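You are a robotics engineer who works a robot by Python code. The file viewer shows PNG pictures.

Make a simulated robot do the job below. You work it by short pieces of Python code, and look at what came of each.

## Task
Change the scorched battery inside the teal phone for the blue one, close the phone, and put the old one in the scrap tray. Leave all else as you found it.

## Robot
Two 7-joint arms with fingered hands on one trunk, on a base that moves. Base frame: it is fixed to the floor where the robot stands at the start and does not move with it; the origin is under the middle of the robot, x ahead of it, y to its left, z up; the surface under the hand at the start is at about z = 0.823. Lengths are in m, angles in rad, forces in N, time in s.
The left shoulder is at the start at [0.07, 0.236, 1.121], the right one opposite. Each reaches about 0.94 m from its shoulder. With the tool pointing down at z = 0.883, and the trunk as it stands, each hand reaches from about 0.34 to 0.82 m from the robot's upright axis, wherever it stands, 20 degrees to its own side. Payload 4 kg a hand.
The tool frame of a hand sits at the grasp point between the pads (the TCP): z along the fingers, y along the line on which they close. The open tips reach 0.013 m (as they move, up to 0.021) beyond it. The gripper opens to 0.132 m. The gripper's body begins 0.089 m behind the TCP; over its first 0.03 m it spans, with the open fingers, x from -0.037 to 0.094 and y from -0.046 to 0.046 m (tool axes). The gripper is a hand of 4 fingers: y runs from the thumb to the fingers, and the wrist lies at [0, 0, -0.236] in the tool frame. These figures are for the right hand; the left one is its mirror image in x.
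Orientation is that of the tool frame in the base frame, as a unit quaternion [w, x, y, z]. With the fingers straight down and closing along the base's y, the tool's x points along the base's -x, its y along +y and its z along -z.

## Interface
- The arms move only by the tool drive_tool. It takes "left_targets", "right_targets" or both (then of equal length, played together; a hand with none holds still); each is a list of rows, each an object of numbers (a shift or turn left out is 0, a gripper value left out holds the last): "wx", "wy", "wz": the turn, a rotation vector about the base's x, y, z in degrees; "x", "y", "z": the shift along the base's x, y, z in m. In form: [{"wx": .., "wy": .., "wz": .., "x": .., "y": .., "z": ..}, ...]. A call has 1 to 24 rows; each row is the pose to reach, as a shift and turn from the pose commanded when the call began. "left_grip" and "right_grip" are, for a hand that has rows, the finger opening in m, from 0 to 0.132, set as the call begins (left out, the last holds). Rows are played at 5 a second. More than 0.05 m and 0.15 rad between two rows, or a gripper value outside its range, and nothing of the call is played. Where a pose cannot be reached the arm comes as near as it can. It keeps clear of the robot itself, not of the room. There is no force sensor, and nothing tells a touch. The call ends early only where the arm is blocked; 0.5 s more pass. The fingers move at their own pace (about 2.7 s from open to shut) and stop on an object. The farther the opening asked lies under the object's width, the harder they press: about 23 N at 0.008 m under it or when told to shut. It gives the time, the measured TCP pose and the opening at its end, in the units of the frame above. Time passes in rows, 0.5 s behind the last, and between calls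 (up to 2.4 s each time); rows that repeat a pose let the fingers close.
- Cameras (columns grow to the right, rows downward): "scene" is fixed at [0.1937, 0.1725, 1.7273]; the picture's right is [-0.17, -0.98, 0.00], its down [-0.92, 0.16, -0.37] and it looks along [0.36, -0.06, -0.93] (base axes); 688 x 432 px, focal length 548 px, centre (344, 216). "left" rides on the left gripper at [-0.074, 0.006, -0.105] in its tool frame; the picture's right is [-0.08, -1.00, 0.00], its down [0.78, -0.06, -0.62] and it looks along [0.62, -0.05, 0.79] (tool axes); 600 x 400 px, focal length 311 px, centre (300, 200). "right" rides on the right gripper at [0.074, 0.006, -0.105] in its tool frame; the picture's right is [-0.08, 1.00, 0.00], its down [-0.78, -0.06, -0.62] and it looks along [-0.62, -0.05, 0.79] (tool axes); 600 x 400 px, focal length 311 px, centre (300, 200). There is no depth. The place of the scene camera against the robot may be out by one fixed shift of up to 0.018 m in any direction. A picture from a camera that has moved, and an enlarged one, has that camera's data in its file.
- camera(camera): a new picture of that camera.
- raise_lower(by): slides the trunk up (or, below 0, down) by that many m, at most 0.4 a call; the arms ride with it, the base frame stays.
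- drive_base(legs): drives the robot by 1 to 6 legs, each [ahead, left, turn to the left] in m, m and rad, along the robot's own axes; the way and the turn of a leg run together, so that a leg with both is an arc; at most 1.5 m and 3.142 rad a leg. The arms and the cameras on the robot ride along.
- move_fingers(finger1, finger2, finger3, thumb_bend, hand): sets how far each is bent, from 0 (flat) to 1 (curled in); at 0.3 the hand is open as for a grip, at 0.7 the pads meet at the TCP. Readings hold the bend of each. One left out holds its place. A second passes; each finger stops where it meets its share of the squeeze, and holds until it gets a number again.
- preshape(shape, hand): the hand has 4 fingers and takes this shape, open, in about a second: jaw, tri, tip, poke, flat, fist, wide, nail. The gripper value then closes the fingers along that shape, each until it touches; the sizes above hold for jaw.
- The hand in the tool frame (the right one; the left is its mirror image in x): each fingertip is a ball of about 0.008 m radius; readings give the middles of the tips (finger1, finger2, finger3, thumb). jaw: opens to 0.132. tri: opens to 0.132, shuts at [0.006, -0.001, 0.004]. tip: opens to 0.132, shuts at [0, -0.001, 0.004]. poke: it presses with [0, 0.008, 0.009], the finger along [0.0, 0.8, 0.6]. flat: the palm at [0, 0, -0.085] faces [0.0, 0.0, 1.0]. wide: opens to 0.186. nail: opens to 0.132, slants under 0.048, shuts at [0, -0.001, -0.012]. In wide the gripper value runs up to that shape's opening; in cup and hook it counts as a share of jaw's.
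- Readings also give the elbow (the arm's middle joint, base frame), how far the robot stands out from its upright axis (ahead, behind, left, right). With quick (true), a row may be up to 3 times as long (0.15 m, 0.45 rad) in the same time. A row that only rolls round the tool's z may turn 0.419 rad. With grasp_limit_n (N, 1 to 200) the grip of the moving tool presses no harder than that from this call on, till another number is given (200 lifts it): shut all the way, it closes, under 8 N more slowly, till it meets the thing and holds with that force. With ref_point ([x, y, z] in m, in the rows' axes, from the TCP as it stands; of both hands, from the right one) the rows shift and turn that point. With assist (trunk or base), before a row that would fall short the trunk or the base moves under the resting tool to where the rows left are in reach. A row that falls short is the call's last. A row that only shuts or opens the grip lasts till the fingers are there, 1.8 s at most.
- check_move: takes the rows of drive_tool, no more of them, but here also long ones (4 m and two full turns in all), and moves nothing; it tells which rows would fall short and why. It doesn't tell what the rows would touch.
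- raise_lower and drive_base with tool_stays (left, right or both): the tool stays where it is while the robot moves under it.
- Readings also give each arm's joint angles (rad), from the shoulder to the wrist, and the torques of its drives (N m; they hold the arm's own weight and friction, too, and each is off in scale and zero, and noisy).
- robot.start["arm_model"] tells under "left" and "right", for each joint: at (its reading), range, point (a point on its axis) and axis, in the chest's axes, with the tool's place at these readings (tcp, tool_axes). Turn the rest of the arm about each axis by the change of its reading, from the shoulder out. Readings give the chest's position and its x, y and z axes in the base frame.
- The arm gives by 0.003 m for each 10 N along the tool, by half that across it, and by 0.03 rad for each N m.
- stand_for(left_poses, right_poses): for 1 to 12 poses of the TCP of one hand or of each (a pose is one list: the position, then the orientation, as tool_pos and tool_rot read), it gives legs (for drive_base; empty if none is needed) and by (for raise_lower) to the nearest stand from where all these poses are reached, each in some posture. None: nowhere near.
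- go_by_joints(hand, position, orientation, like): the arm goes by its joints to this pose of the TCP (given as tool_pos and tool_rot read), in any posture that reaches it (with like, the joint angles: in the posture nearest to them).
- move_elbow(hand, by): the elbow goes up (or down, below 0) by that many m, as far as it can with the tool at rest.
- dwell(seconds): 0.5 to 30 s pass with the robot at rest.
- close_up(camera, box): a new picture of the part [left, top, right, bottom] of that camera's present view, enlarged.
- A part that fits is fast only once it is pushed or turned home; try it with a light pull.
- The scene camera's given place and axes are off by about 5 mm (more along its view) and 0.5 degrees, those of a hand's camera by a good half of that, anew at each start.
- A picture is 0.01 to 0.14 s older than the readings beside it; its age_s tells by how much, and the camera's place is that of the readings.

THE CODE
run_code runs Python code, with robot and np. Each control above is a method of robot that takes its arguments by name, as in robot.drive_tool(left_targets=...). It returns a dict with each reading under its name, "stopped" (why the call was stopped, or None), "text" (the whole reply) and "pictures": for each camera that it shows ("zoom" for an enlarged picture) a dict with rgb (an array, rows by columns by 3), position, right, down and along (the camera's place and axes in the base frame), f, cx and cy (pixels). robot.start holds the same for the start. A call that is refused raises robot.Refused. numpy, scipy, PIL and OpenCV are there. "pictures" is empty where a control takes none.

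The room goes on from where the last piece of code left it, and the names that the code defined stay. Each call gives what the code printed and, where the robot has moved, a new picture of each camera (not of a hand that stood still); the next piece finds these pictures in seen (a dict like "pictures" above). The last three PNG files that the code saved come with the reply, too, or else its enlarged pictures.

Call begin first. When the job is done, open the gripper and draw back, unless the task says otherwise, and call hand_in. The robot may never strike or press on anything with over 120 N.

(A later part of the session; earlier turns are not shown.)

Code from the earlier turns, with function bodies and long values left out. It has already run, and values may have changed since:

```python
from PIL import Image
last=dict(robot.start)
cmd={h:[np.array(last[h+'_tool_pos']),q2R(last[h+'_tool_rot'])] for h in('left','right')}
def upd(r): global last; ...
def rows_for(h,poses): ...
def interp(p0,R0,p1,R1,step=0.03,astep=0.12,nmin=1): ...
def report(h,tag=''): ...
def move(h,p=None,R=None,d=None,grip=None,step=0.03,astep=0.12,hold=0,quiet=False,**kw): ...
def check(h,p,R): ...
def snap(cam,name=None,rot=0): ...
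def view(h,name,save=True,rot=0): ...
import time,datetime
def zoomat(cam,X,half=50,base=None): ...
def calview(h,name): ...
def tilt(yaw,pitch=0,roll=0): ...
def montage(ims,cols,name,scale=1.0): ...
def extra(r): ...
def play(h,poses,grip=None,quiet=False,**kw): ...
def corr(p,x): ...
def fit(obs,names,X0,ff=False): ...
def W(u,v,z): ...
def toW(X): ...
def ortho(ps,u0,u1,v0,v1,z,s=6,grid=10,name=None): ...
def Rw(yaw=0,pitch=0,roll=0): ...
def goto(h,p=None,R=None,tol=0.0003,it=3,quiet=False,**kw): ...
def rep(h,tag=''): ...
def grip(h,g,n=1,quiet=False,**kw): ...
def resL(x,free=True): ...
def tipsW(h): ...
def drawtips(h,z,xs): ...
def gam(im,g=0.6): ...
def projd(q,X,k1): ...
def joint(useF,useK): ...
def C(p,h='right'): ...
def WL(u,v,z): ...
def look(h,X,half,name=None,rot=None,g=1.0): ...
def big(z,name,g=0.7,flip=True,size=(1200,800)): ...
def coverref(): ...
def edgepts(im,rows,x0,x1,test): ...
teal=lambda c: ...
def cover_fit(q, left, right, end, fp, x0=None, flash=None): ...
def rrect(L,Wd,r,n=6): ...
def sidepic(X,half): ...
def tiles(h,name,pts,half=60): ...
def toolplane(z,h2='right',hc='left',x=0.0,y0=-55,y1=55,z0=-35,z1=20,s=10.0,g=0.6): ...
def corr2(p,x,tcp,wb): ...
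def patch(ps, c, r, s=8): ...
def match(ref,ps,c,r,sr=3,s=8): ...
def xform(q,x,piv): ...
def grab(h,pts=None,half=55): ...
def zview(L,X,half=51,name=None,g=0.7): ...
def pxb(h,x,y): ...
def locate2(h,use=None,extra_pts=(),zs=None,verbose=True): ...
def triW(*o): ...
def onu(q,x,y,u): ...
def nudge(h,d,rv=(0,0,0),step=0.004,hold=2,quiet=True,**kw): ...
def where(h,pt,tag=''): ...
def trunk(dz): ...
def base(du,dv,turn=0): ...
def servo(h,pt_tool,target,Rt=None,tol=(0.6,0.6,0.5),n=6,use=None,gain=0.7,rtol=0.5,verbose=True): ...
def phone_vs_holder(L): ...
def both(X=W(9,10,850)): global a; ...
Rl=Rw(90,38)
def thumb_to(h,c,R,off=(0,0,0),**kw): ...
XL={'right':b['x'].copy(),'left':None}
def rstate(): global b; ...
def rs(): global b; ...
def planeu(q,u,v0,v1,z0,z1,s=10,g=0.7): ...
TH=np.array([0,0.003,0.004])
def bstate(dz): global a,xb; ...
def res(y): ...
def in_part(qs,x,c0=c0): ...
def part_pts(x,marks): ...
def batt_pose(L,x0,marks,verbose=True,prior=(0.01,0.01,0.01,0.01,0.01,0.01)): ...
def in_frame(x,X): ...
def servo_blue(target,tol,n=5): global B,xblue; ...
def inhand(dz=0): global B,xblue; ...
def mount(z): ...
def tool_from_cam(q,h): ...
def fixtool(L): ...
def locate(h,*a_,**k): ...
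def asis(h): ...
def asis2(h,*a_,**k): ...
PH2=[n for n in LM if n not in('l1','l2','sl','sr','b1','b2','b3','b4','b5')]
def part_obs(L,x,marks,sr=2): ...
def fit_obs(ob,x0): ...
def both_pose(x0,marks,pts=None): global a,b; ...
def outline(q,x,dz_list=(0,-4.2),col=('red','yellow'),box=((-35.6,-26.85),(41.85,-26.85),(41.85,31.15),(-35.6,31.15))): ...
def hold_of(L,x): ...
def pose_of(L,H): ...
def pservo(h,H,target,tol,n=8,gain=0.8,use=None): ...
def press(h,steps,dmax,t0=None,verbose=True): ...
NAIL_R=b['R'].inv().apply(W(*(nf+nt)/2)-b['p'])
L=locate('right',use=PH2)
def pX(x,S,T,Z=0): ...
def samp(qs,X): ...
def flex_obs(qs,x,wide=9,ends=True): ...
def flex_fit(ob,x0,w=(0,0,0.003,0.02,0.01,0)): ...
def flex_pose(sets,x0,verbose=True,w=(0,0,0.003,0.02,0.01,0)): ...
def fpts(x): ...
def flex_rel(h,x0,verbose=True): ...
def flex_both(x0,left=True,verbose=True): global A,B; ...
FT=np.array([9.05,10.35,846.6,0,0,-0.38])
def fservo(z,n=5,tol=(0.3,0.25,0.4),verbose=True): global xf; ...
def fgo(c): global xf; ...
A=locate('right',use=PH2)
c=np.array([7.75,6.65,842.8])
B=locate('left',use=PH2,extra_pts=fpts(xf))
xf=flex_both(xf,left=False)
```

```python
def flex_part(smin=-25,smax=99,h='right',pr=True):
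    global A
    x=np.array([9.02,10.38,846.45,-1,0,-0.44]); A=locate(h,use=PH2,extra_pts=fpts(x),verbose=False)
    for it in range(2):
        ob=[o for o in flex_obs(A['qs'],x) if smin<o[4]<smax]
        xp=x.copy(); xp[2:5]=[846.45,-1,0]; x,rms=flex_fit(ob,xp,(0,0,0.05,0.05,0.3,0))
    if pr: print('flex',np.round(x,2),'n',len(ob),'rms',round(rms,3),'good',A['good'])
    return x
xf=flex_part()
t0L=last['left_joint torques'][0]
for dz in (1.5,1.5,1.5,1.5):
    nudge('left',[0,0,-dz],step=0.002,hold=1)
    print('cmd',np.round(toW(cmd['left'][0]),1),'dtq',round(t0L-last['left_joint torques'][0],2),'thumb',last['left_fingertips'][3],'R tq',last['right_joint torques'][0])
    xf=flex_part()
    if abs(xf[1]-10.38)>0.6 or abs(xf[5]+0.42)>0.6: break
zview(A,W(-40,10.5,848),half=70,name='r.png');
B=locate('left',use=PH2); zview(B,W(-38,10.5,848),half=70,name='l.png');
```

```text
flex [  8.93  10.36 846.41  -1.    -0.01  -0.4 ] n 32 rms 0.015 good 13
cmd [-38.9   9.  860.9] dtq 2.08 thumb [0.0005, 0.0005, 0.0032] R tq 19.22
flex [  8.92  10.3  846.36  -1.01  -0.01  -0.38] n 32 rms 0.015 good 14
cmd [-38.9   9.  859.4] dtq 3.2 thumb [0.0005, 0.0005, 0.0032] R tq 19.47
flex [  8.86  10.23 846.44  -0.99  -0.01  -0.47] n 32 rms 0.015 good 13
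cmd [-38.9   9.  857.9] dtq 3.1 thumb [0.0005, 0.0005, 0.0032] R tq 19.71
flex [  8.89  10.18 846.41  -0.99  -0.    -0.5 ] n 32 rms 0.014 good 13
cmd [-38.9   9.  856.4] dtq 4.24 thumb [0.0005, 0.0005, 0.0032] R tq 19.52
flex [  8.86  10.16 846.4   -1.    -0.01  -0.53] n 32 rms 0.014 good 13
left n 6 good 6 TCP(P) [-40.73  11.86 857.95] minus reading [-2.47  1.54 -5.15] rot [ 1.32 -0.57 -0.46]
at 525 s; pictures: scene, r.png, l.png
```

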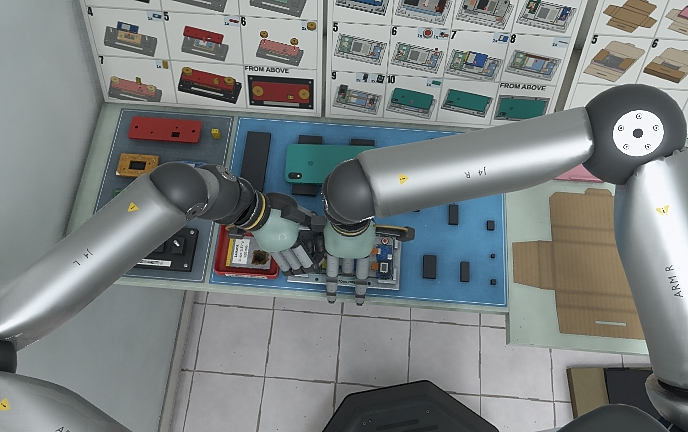

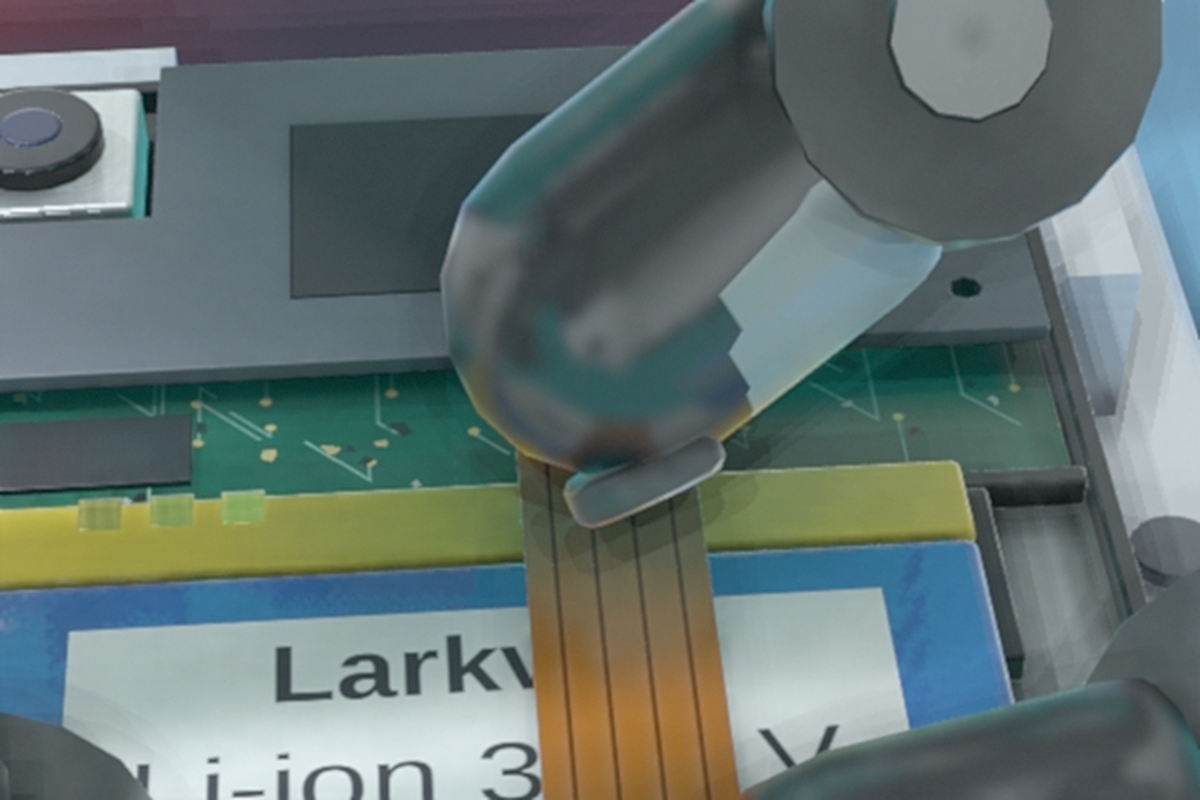

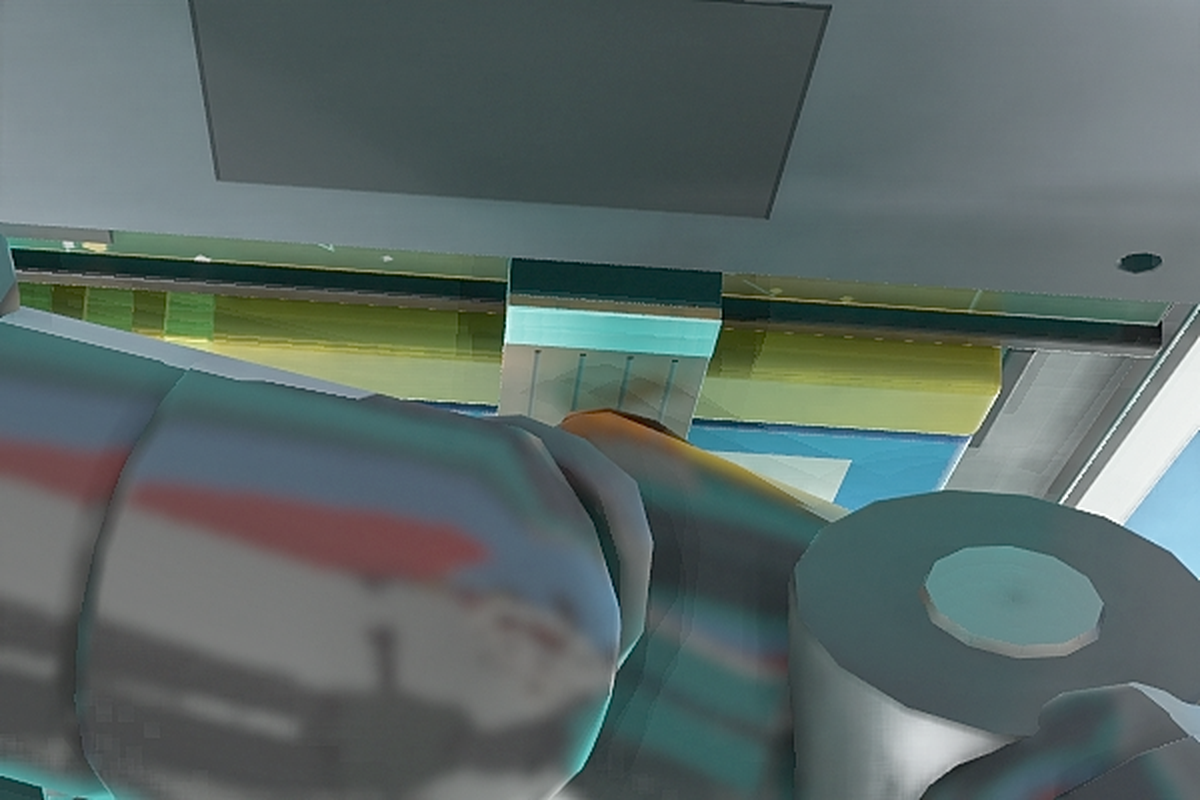

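```python
for dz in (1.5,1.5):
    nudge('left',[0,-0.2,-dz],step=0.002,hold=1)
    print('cmd',np.round(toW(cmd['left'][0]),1),'dtq',round(t0L-last['left_joint torques'][0],2),'thumb',last['left_fingertips'][3],'R tq',last['right_joint torques'][0])
    xf=flex_part()
phone_vs_holder(A)
grip('right',0.009,5); xf=flex_part()
zview(A,W(9,10.5,847),half=70,name='r.png');
```

```text
cmd [-38.9   8.8 854.9] dtq 5.62 thumb [0.0005, 0.0005, 0.0032] R tq 19.53
flex [  8.86  10.13 846.41  -0.99  -0.    -0.54] n 32 rms 0.015 good 13
cmd [-38.9   8.6 853.4] dtq 7.21 thumb [0.0005, 0.0005, 0.0032] R tq 19.98
flex [  9.1   10.09 846.35  -1.01  -0.01  -0.56] n 28 rms 0.015 good 13
holder marks seen from the phone frame {'l2': array([ 0.46, -0.67])}
right ask 0.009 gap 0.0082 bend [0.08, 0.74, 0.08, 0.9] tips [[0.0225, 0.0956, -0.0056], [-0.0003, 0.0098, -0.0121], [-0.0227, 0.0962, -0.0068], [-0.0005, -0.0124, -0.0137]]
flex [103.55  -1.57 846.05  -1.02  -0.01  -4.89] n 32 rms 0.023 good 10
at 529 s; pictures: scene, right, r.png
```

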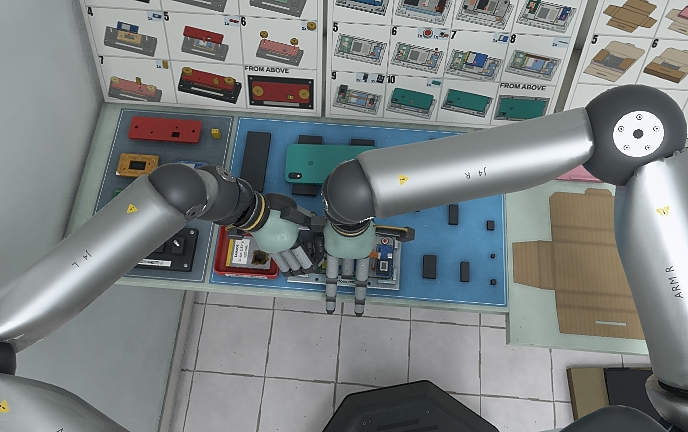

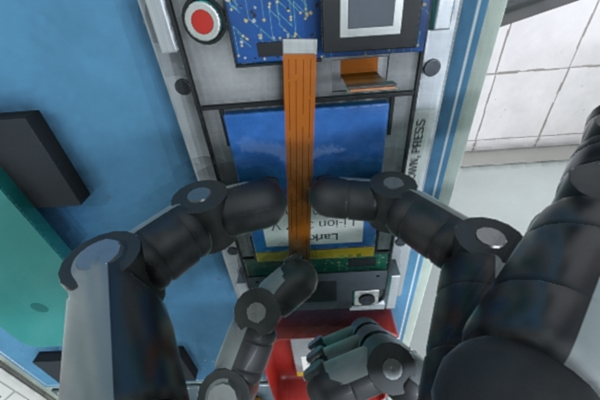

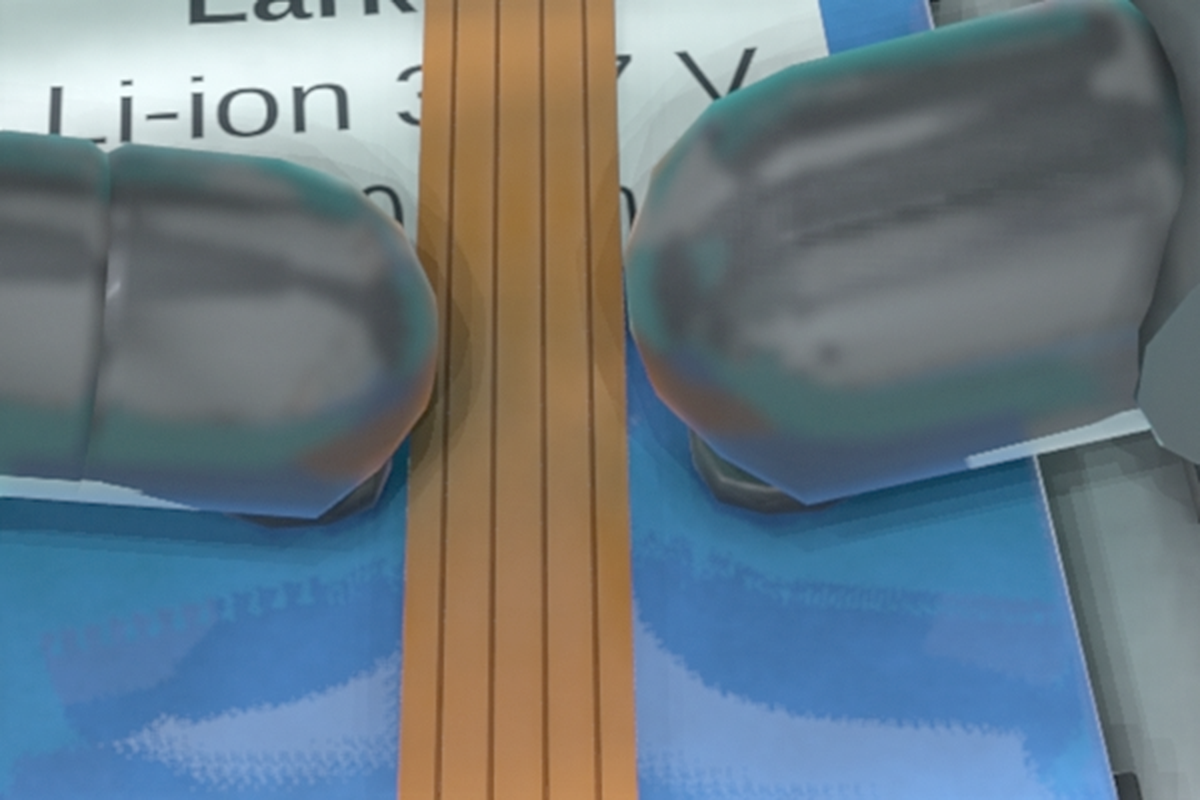

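```python
def flex_part(x0=(9.02,10.38,846.45,-1,0,-0.44),smin=-25,smax=99,h='right',pr=True,w=(0.01,0,0.05,0.05,0.3,0)):
    global A
    x=np.array(x0,float); A=locate(h,use=PH2,extra_pts=fpts(x),verbose=False)
    for it in range(3):
        ob=[o for o in flex_obs(A['qs'],x) if smin<o[4]<smax]
        xp=x.copy(); xp[2:5]=[846.45,-1,0]; x,rms=flex_fit(ob,xp,w)
    if pr: print('flex',np.round(x,2),'n',len(ob),'ends',sum(o[1]==0 for o in ob)//4,'rms',round(rms,3),'good',A['good'],'plugs',np.round(toW(pX(x,np.array(-52.),0.))[:2],2),np.round(toW(pX(x,np.array(52.2),0.))[:2],2),'nail',np.round(toW(A['p']+A['R'].apply(NAIL_R)),2))
    return x
xf=flex_part((9,6.3,846.4,-1,0,-4.9))
zview(A,W(60,5,844),half=50,name='r.png');
B=locate('left',use=PH2); zview(B,W(-38,10.5,848),half=70,name='l.png');
```

```text
flex [  9.55   6.45 846.11  -0.99   0.    -4.98] n 36 ends 1 rms 0.015 good 9 plugs [-42.26  10.96] [61.55  1.92] nail [  9.19   7.7  846.52]
left n 8 good 6 TCP(P) [-40.69   9.71 861.85] minus reading [-1.45  1.19 -3.24] rot [ 0.66 -1.02 -1.55]
at 529 s; pictures: r.png, l.png
```

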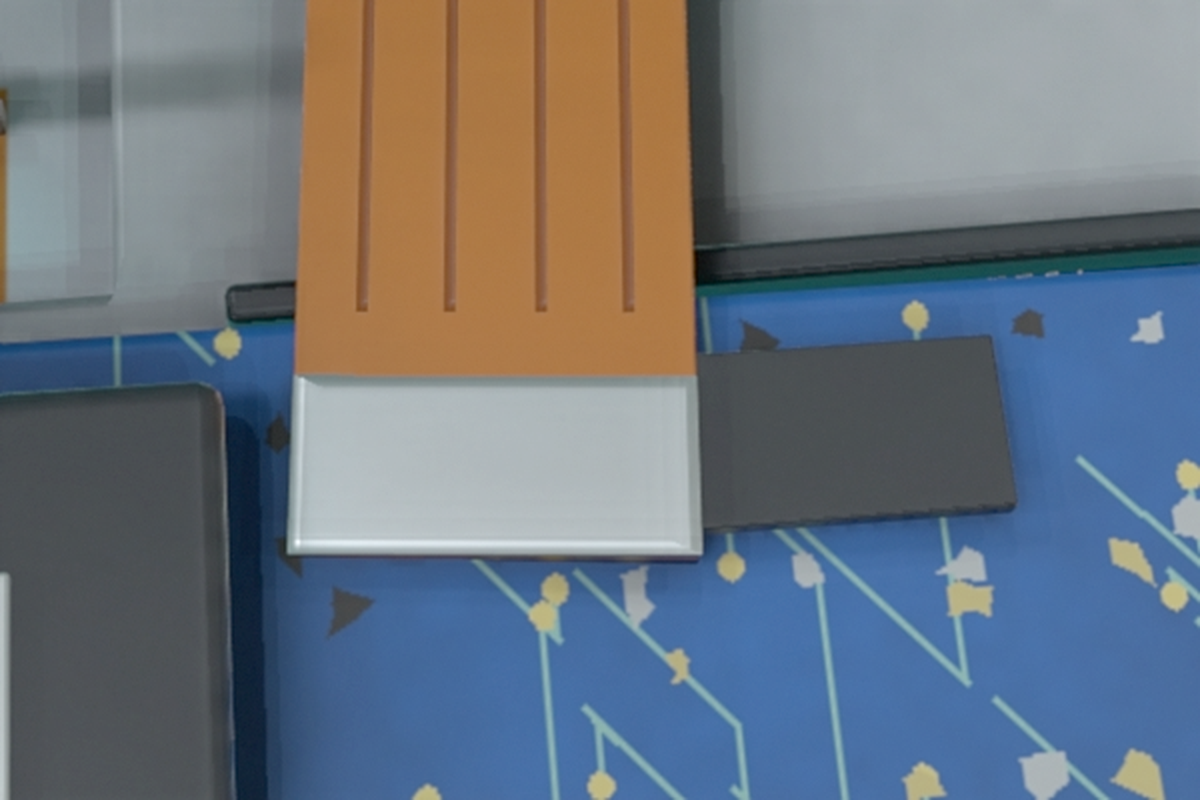

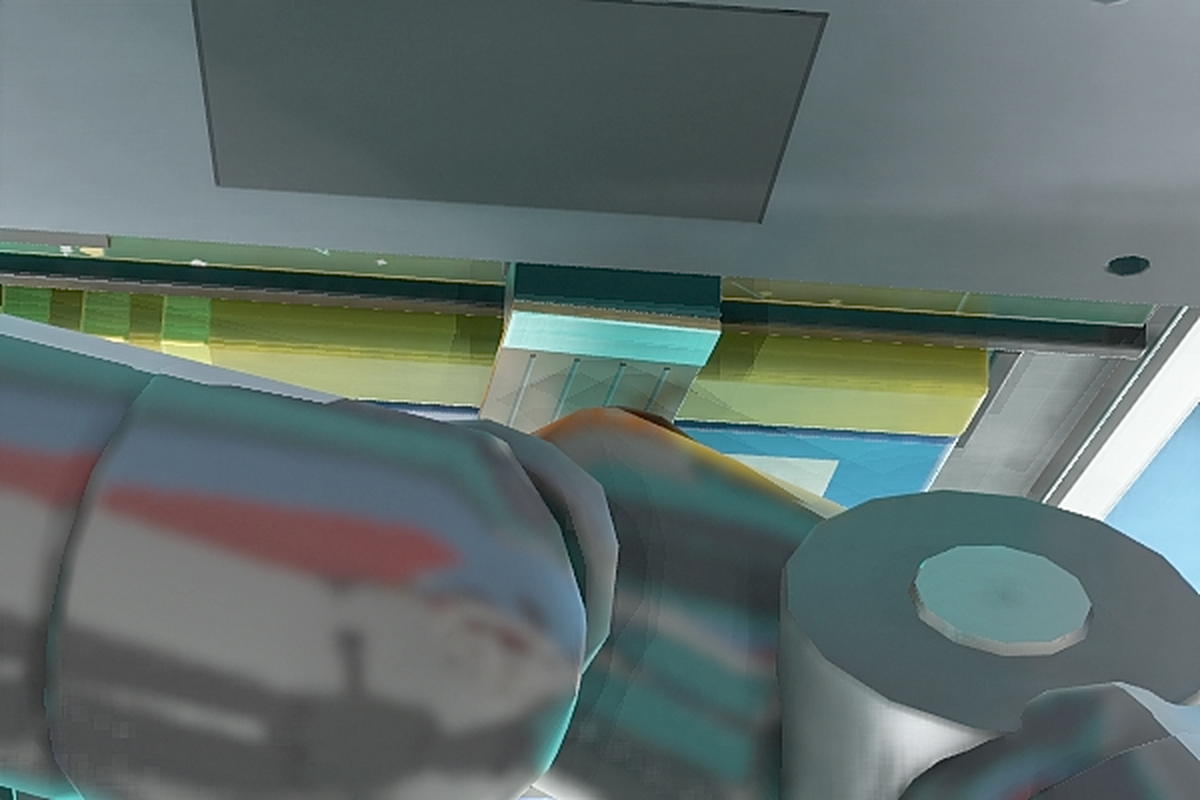

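```python
nudge('left',[0,0,4],step=0.002,hold=1)
print('dtq',round(t0L-last['left_joint torques'][0],2))
xf=flex_part(xf)
for i in range(8):
    rem=10.0-toW(pX(xf,np.array(52.2),0.))[1]
    if rem<0.5: break
    d=min(1.5,max(0.4,rem*0.5*0.6))
    nudge('right',[0,d,0.25 if i==0 else 0],step=0.001,hold=1)
    x0=xf.copy(); x0[1]+=d*0.5; x0[5]+=d*0.55
    xf=flex_part(x0); print('   cmd',np.round(toW(cmd['right'][0]),2),last['right_joint torques'][0])
zview(A,W(9,10.5,847),half=70,name='r.png');
```

```text
dtq 3.23
flex [  9.37   6.66 845.34  -0.98   0.03  -5.43] n 36 ends 1 rms 0.02 good 11 plugs [-42.4   11.57] [61.33  1.72] nail [  8.94   7.85 845.99]
flex [  9.53   6.82 846.16  -0.99   0.    -5.18] n 36 ends 1 rms 0.014 good 9 plugs [-42.25  11.52] [61.52  2.11] nail [  9.33   9.26 846.85]
   cmd [  7.27   7.57 843.05] 20.2
flex [  9.39   6.62 845.66  -0.95   0.02  -5.3 ] n 36 ends 1 rms 0.015 good 11 plugs [-42.39  11.43] [61.36  1.79] nail [  9.12   9.98 847.08]
   cmd [  7.27   9.07 843.05] 21.54
flex [  8.96   6.76 845.5   -0.95   0.02  -5.31] n 36 ends 1 rms 0.015 good 10 plugs [-42.82  11.57] [60.94  1.93] nail [  8.64  10.88 846.63]
   cmd [  7.27  10.57 843.05] 21.24
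flex [  9.21   7.19 845.98  -0.97   0.    -5.46] n 36 ends 1 rms 0.014 good 8 plugs [-42.55  12.14] [61.18  2.22] nail [  8.84  11.83 847.  ]
   cmd [  7.27  12.07 843.05] 21.99
flex [  9.27   7.44 846.06  -0.96   0.    -5.67] n 36 ends 1 rms 0.015 good 8 plugs [-42.48  12.57] [61.21  2.29] nail [  8.77  12.12 847.17]
   cmd [  7.27  13.57 843.05] 21.9
flex [  9.27   8.11 846.28  -0.98  -0.    -6.29] n 36 ends 1 rms 0.014 good 9 plugs [-42.41  13.81] [61.16  2.4 ] nail [  8.78  12.6  847.44]
   cmd [  7.27  15.07 843.05] 22.5
right n 2 good 2 TCP(P) [  5.56  11.98 839.23] minus reading [ 0.32  0.98 -4.47] rot [ 0.58 -0.87 -2.74]
flex [  7.66  15.01 843.21  -0.84   0.01 -10.29] n 36 ends 1 rms 0.015 good 2 plugs [-43.5  24.3] [59.02  5.68] nail [  6.99  18.98 844.2 ]
   cmd [  7.27  16.57 843.05] 23.51
flex [ 10.42  15.09 845.18  -0.55   0.01 -16.85] n 32 ends 1 rms 0.015 good 7 plugs [-39.35  30.17] [60.37 -0.04] nail [  9.38  21.9  846.79]
   cmd [  7.27  17.87 843.05] 20.39
at 540 s; pictures: scene, right, r.png
```

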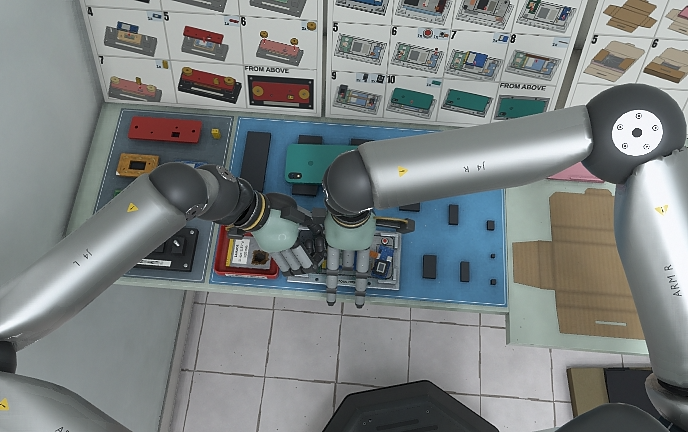

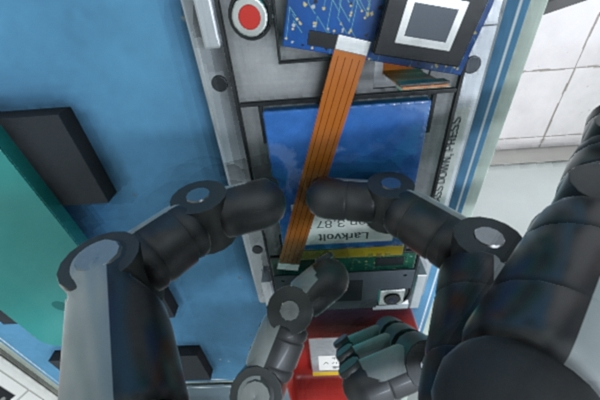

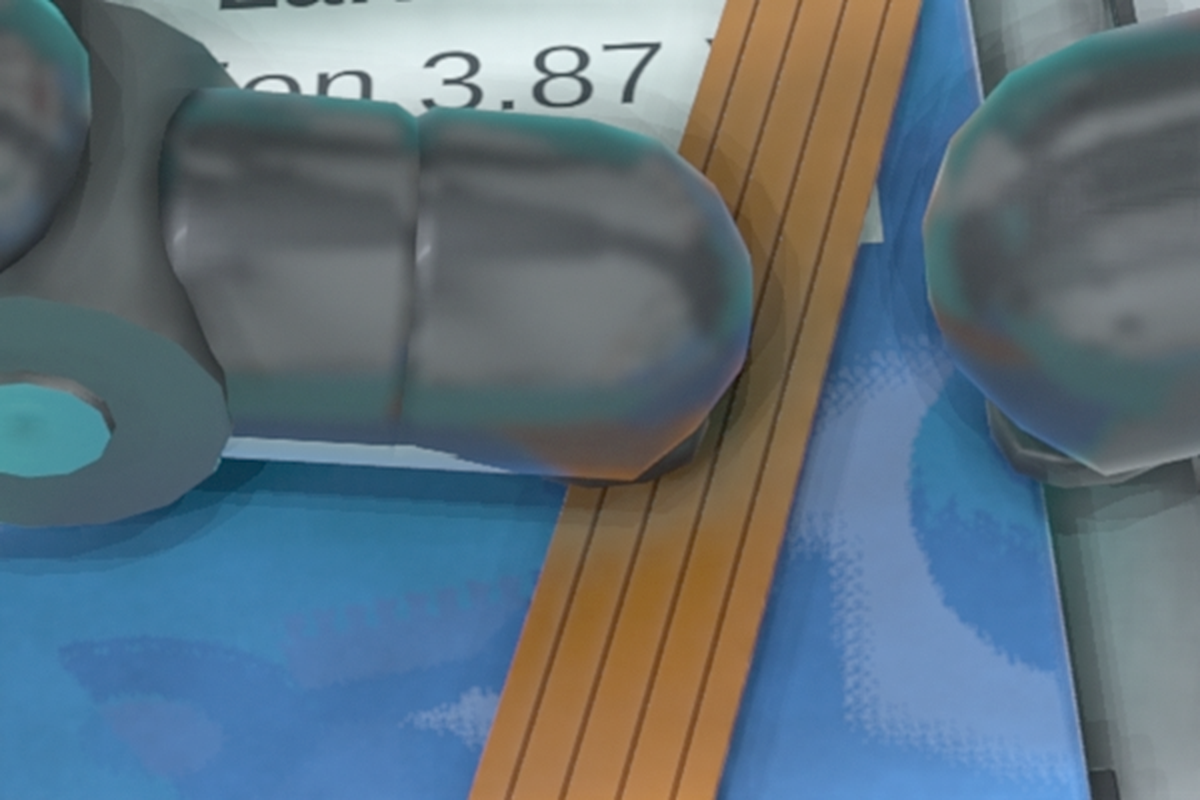

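```python
PH3=['h1','h2','h3','s1','s2','s3','s4','btn','g1','g2','g3','g4','r1','r2']
HOLD=['l1','l2','sl','sr']
A=asis2('right',[W(70,-15,845),W(65,10,845),W(70,28,845),W(48,-17,845),W(-42,28,845),W(-60,0,845)])
ortho(A['qs'],-90,95,-50,50,843,s=6.5,name='o.png')
zview(A,W(68,-5,843),half=110,name='r.png');
Bq=asis('left'); zview(Bq,W(-38,15,848),half=100,name='l.png');
print(last['left_joint torques'][0]-t0L)
```

```text
-3.3900000000000006
at 540 s; pictures: o.png, r.png, l.png
```

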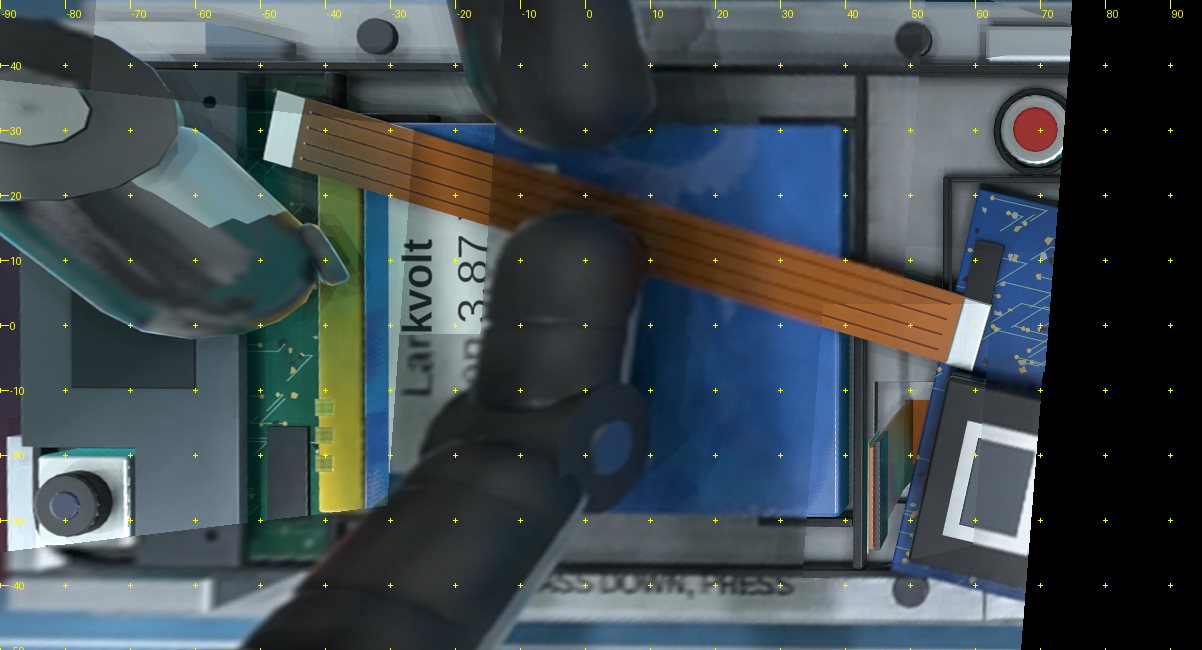

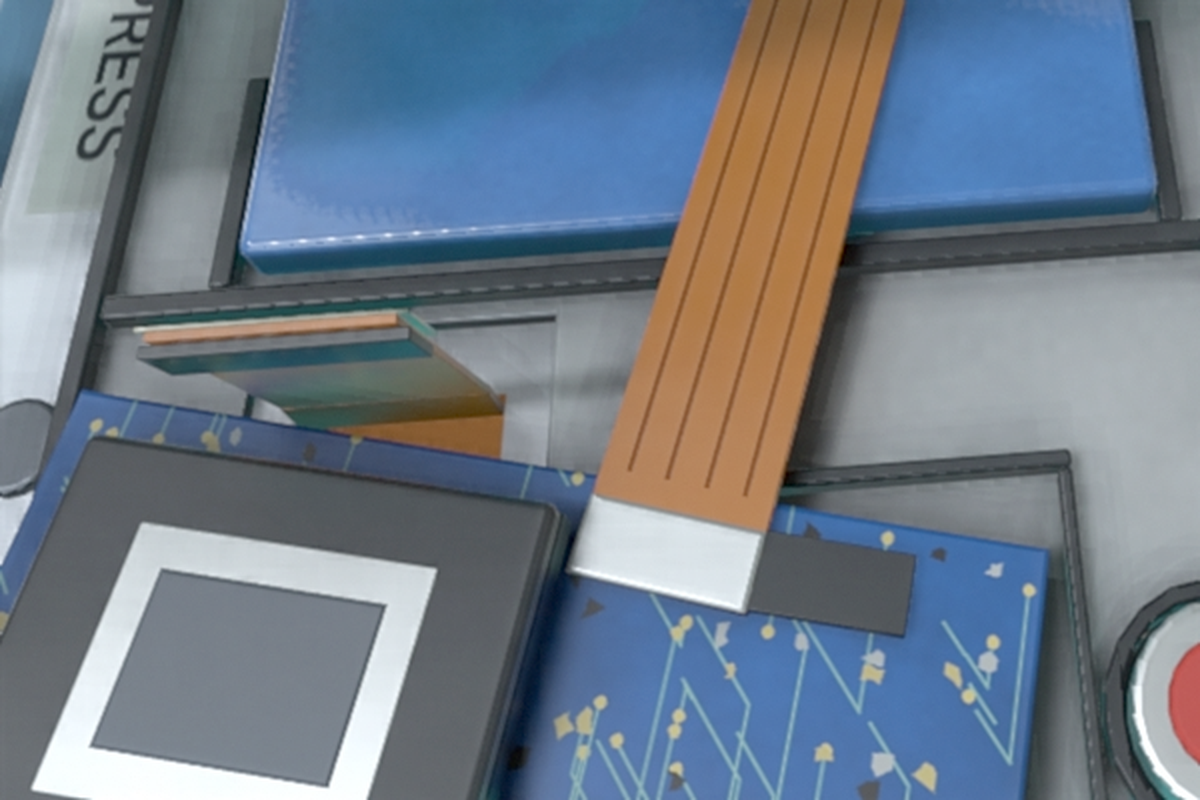

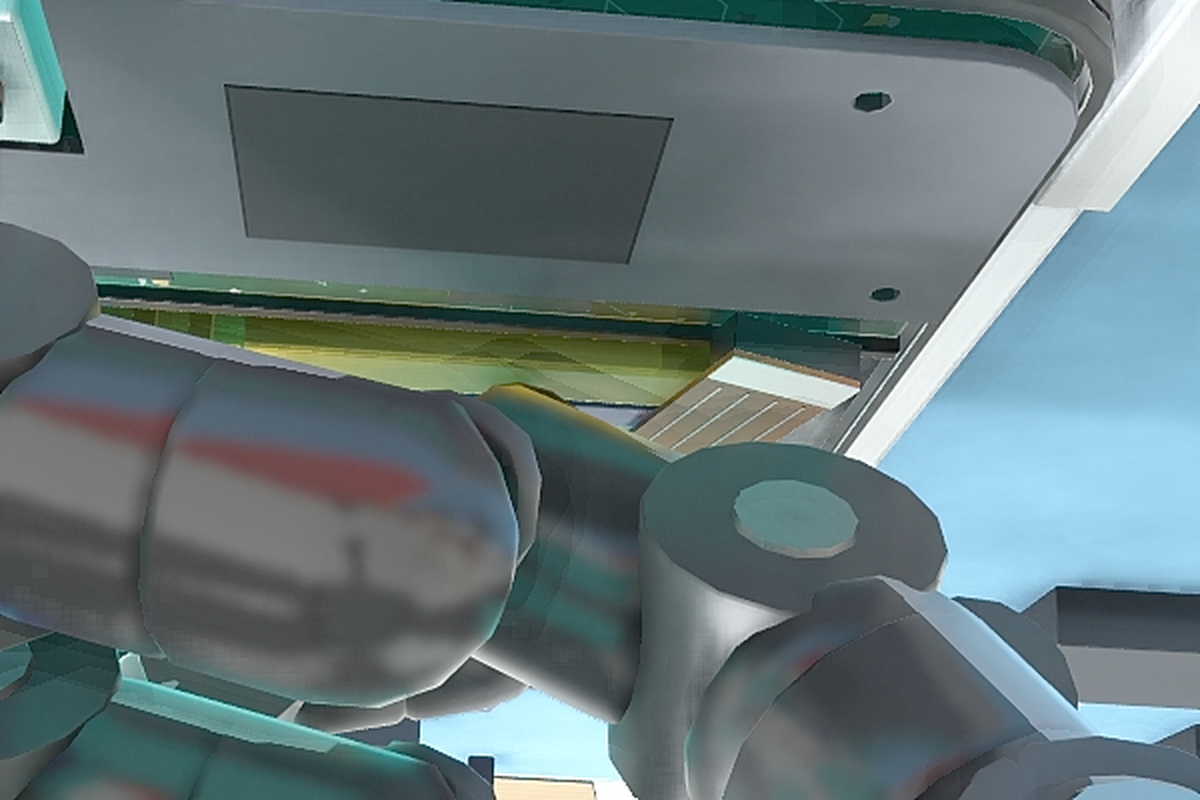

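```python
nudge('right',[0,0,4],step=0.001,hold=1)
p1=snap('right')
nudge('left',[0,0,12],step=0.003,hold=1)
nudge('right',[0,0,8],step=0.002,hold=1)
p2=snap('right')
montage([p1['rgb'],p2['rgb']],2,'m.png')
```

```text
at 544 s; pictures: scene, right, left, m.png
```

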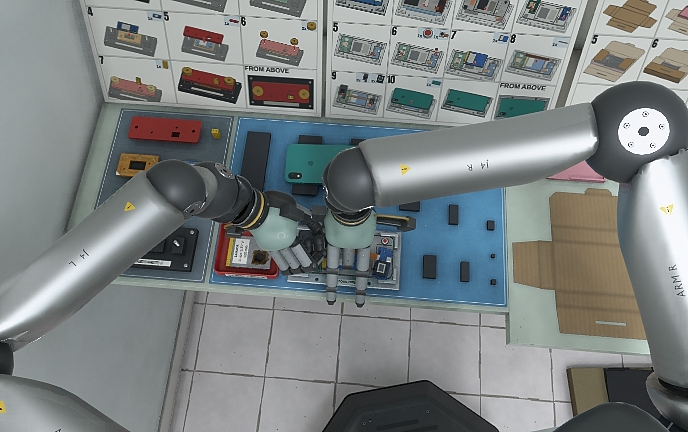

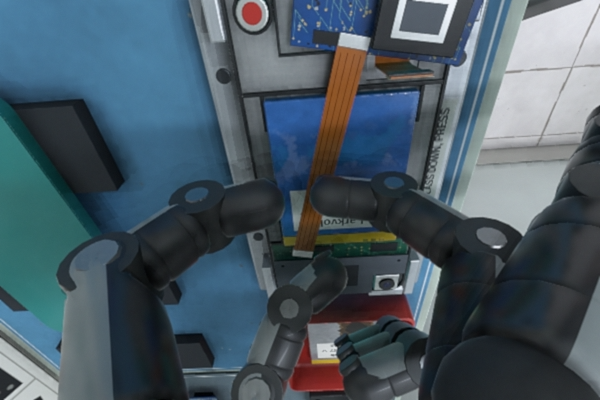

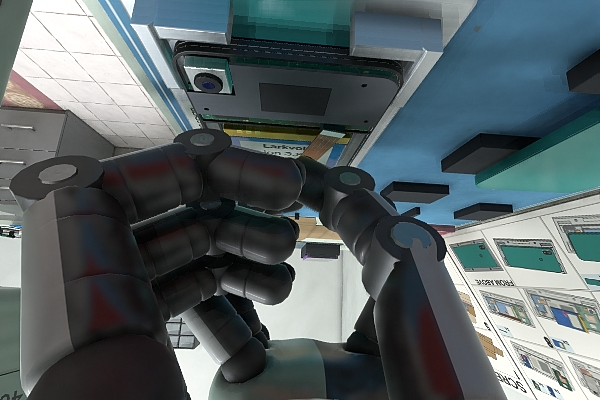

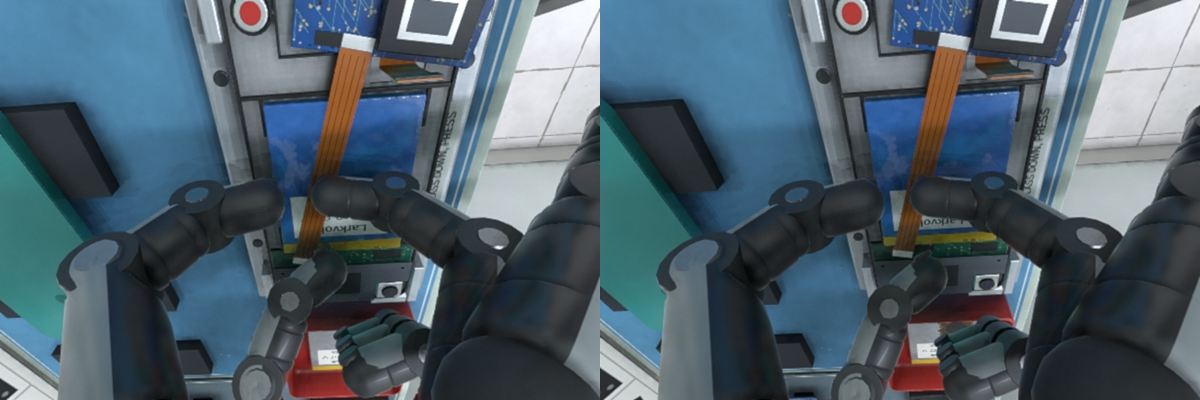

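```python
nudge('left',[-20,0,20],step=0.01,hold=0)
move('left',WL(-130,3,915),Rw(90,33),quiet=True)
upd(robot.preshape(shape='jaw',hand='left'))
move('right',W(30,5,890),Rw(90),quiet=True,step=0.015)
grip('right',0.05,4)
move('right',W(45,0,890),Rw(90),quiet=True,hold=2)
XL['right']=np.array(L['x'])
pts=[W(u,v,844) for u in(-45,-10,25,55,75) for v in(-30,-10,10,30)]
A=locate('right',use=PH3+['l1','l2','sl','sr'],extra_pts=pts)
ortho(A['qs'],-90,95,-50,50,843,s=6.5,name='o.png')
ortho(A['qs'],35,95,-48,42,843,s=11,name='o2.png',grid=5)
z=robot.close_up(camera='scene',box=[325,0,575,130])['pictures']['zoom']; Image.fromarray(z['rgb']).resize((1376,int(1376*z['rgb'].shape[0]/z['rgb'].shape[1])),Image.LANCZOS).save('p.png')
```

```text
right ask 0.05 gap 0.0494 bend [0.01, 0.58, 0.01, 0.42] tips [[0.0232, 0.1031, -0.0112], [0.0003, 0.0335, -0.01], [-0.0229, 0.1021, -0.0116], [0.0001, -0.033, -0.0111]]
right n 12 good 11 TCP(P) [ 48.74   0.88 892.54] minus reading [ 2.64 -0.    1.64] rot [ 0.83 -0.65 -0.29]
at 551 s; pictures: scene, right, left, o.png, o2.png, p.png
```

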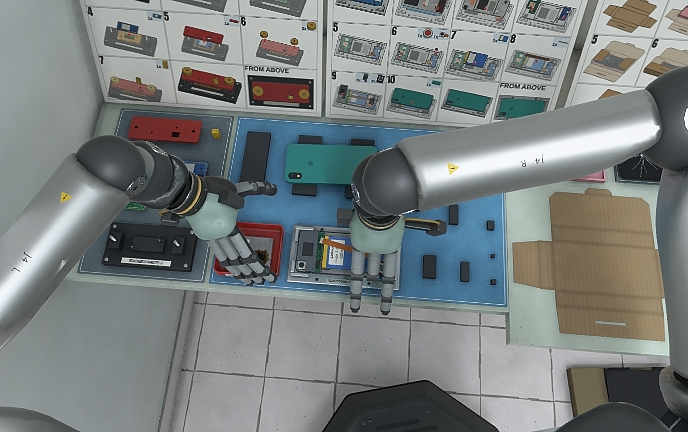

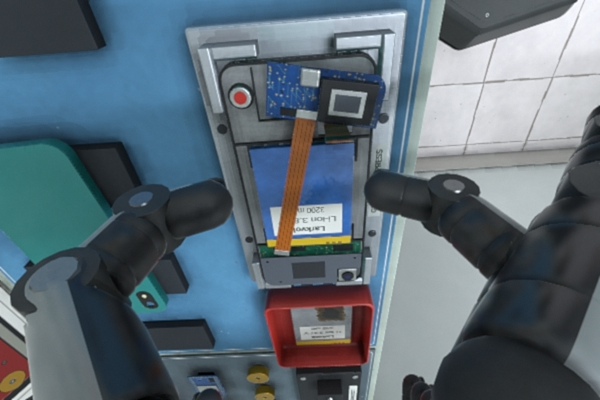

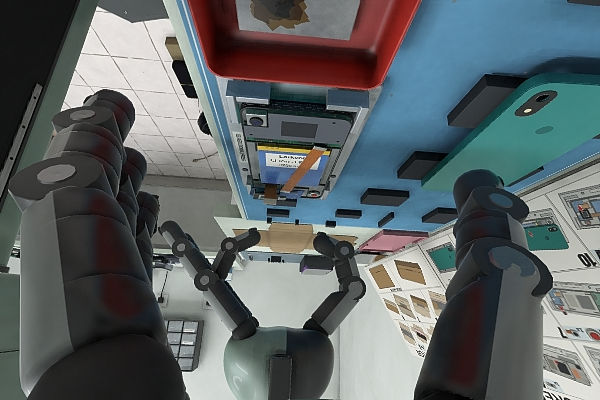

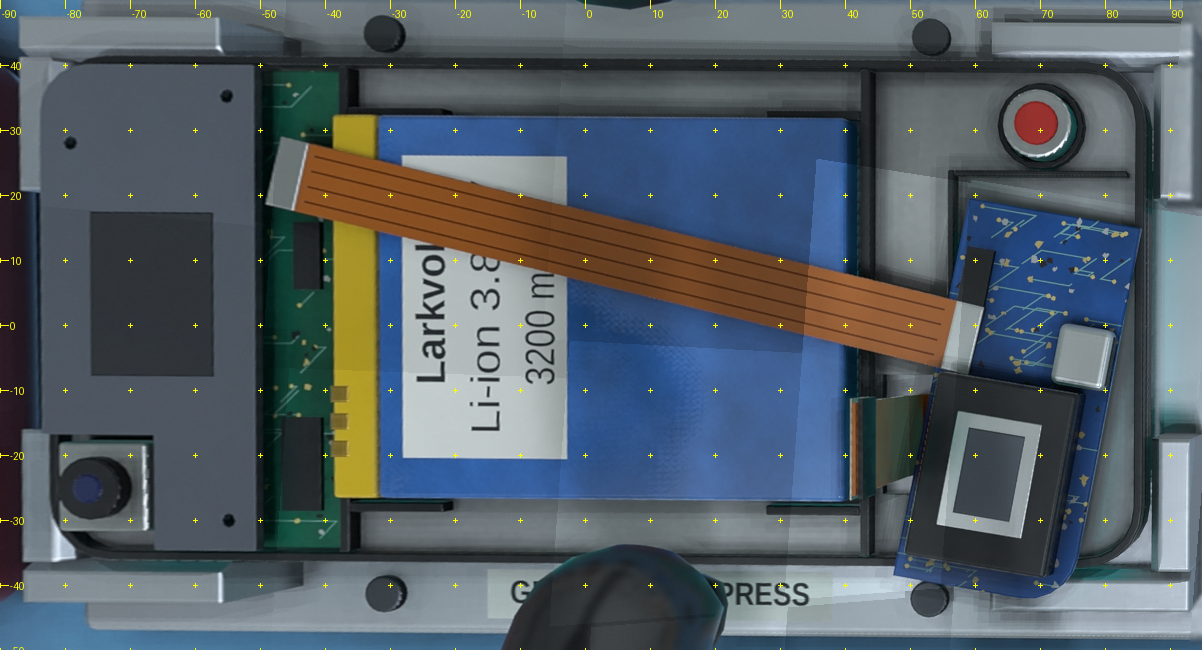

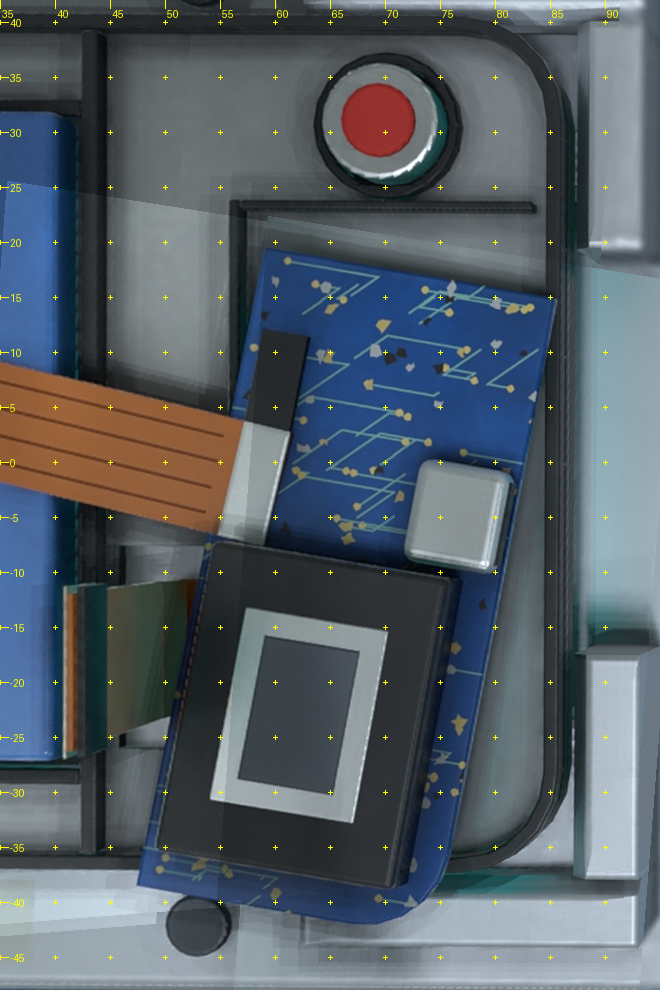

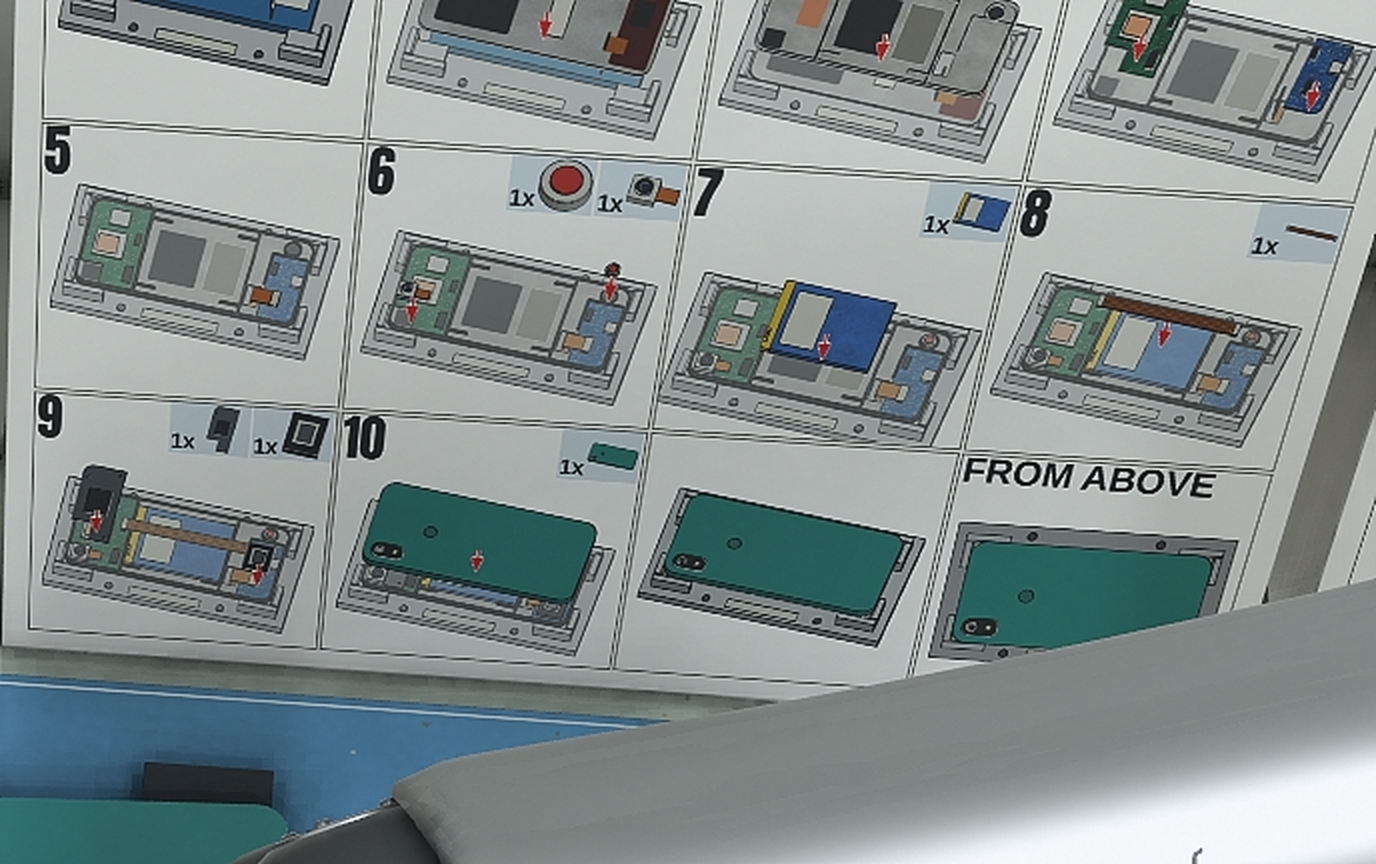

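```python
print(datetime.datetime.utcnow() if hasattr(datetime,'datetime') else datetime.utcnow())
TOP1=A
B=locate('left',use=PH3+HOLD)
zview(B,W(62,-12,848),half=50,name='l.png')
grip('right',0.1,1)
move('right',W(150,2,900),Rw(90,-40),quiet=True)
move('right',W(140,-8,880),Rw(90,-40),quiet=True,hold=2)
A=locate('right',use=PH3+HOLD)
zview(A,W(65,-12,848),half=70,name='r.png');
```

```text
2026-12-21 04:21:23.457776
left n 10 good 8 TCP(P) [-134.11    1.47  913.11] minus reading [-5.45 -1.58 -1.99] rot [ 1.54 -0.73 -0.14]
right ask 0.1 gap 0.0977 bend [0.01, 0.4, 0.01, 0.4] tips [[0.0232, 0.1031, -0.0112], [0.0004, 0.0577, 0.0057], [-0.0229, 0.1021, -0.0116], [-0.0002, -0.0592, 0.0036]]
right n 0 good 0 TCP(P) [140.73  -9.65 881.25] minus reading [ 1.83 -0.76  1.05] rot [ 0.83 -0.65 -0.29]
at 556 s; pictures: scene, right, l.png, r.png
```

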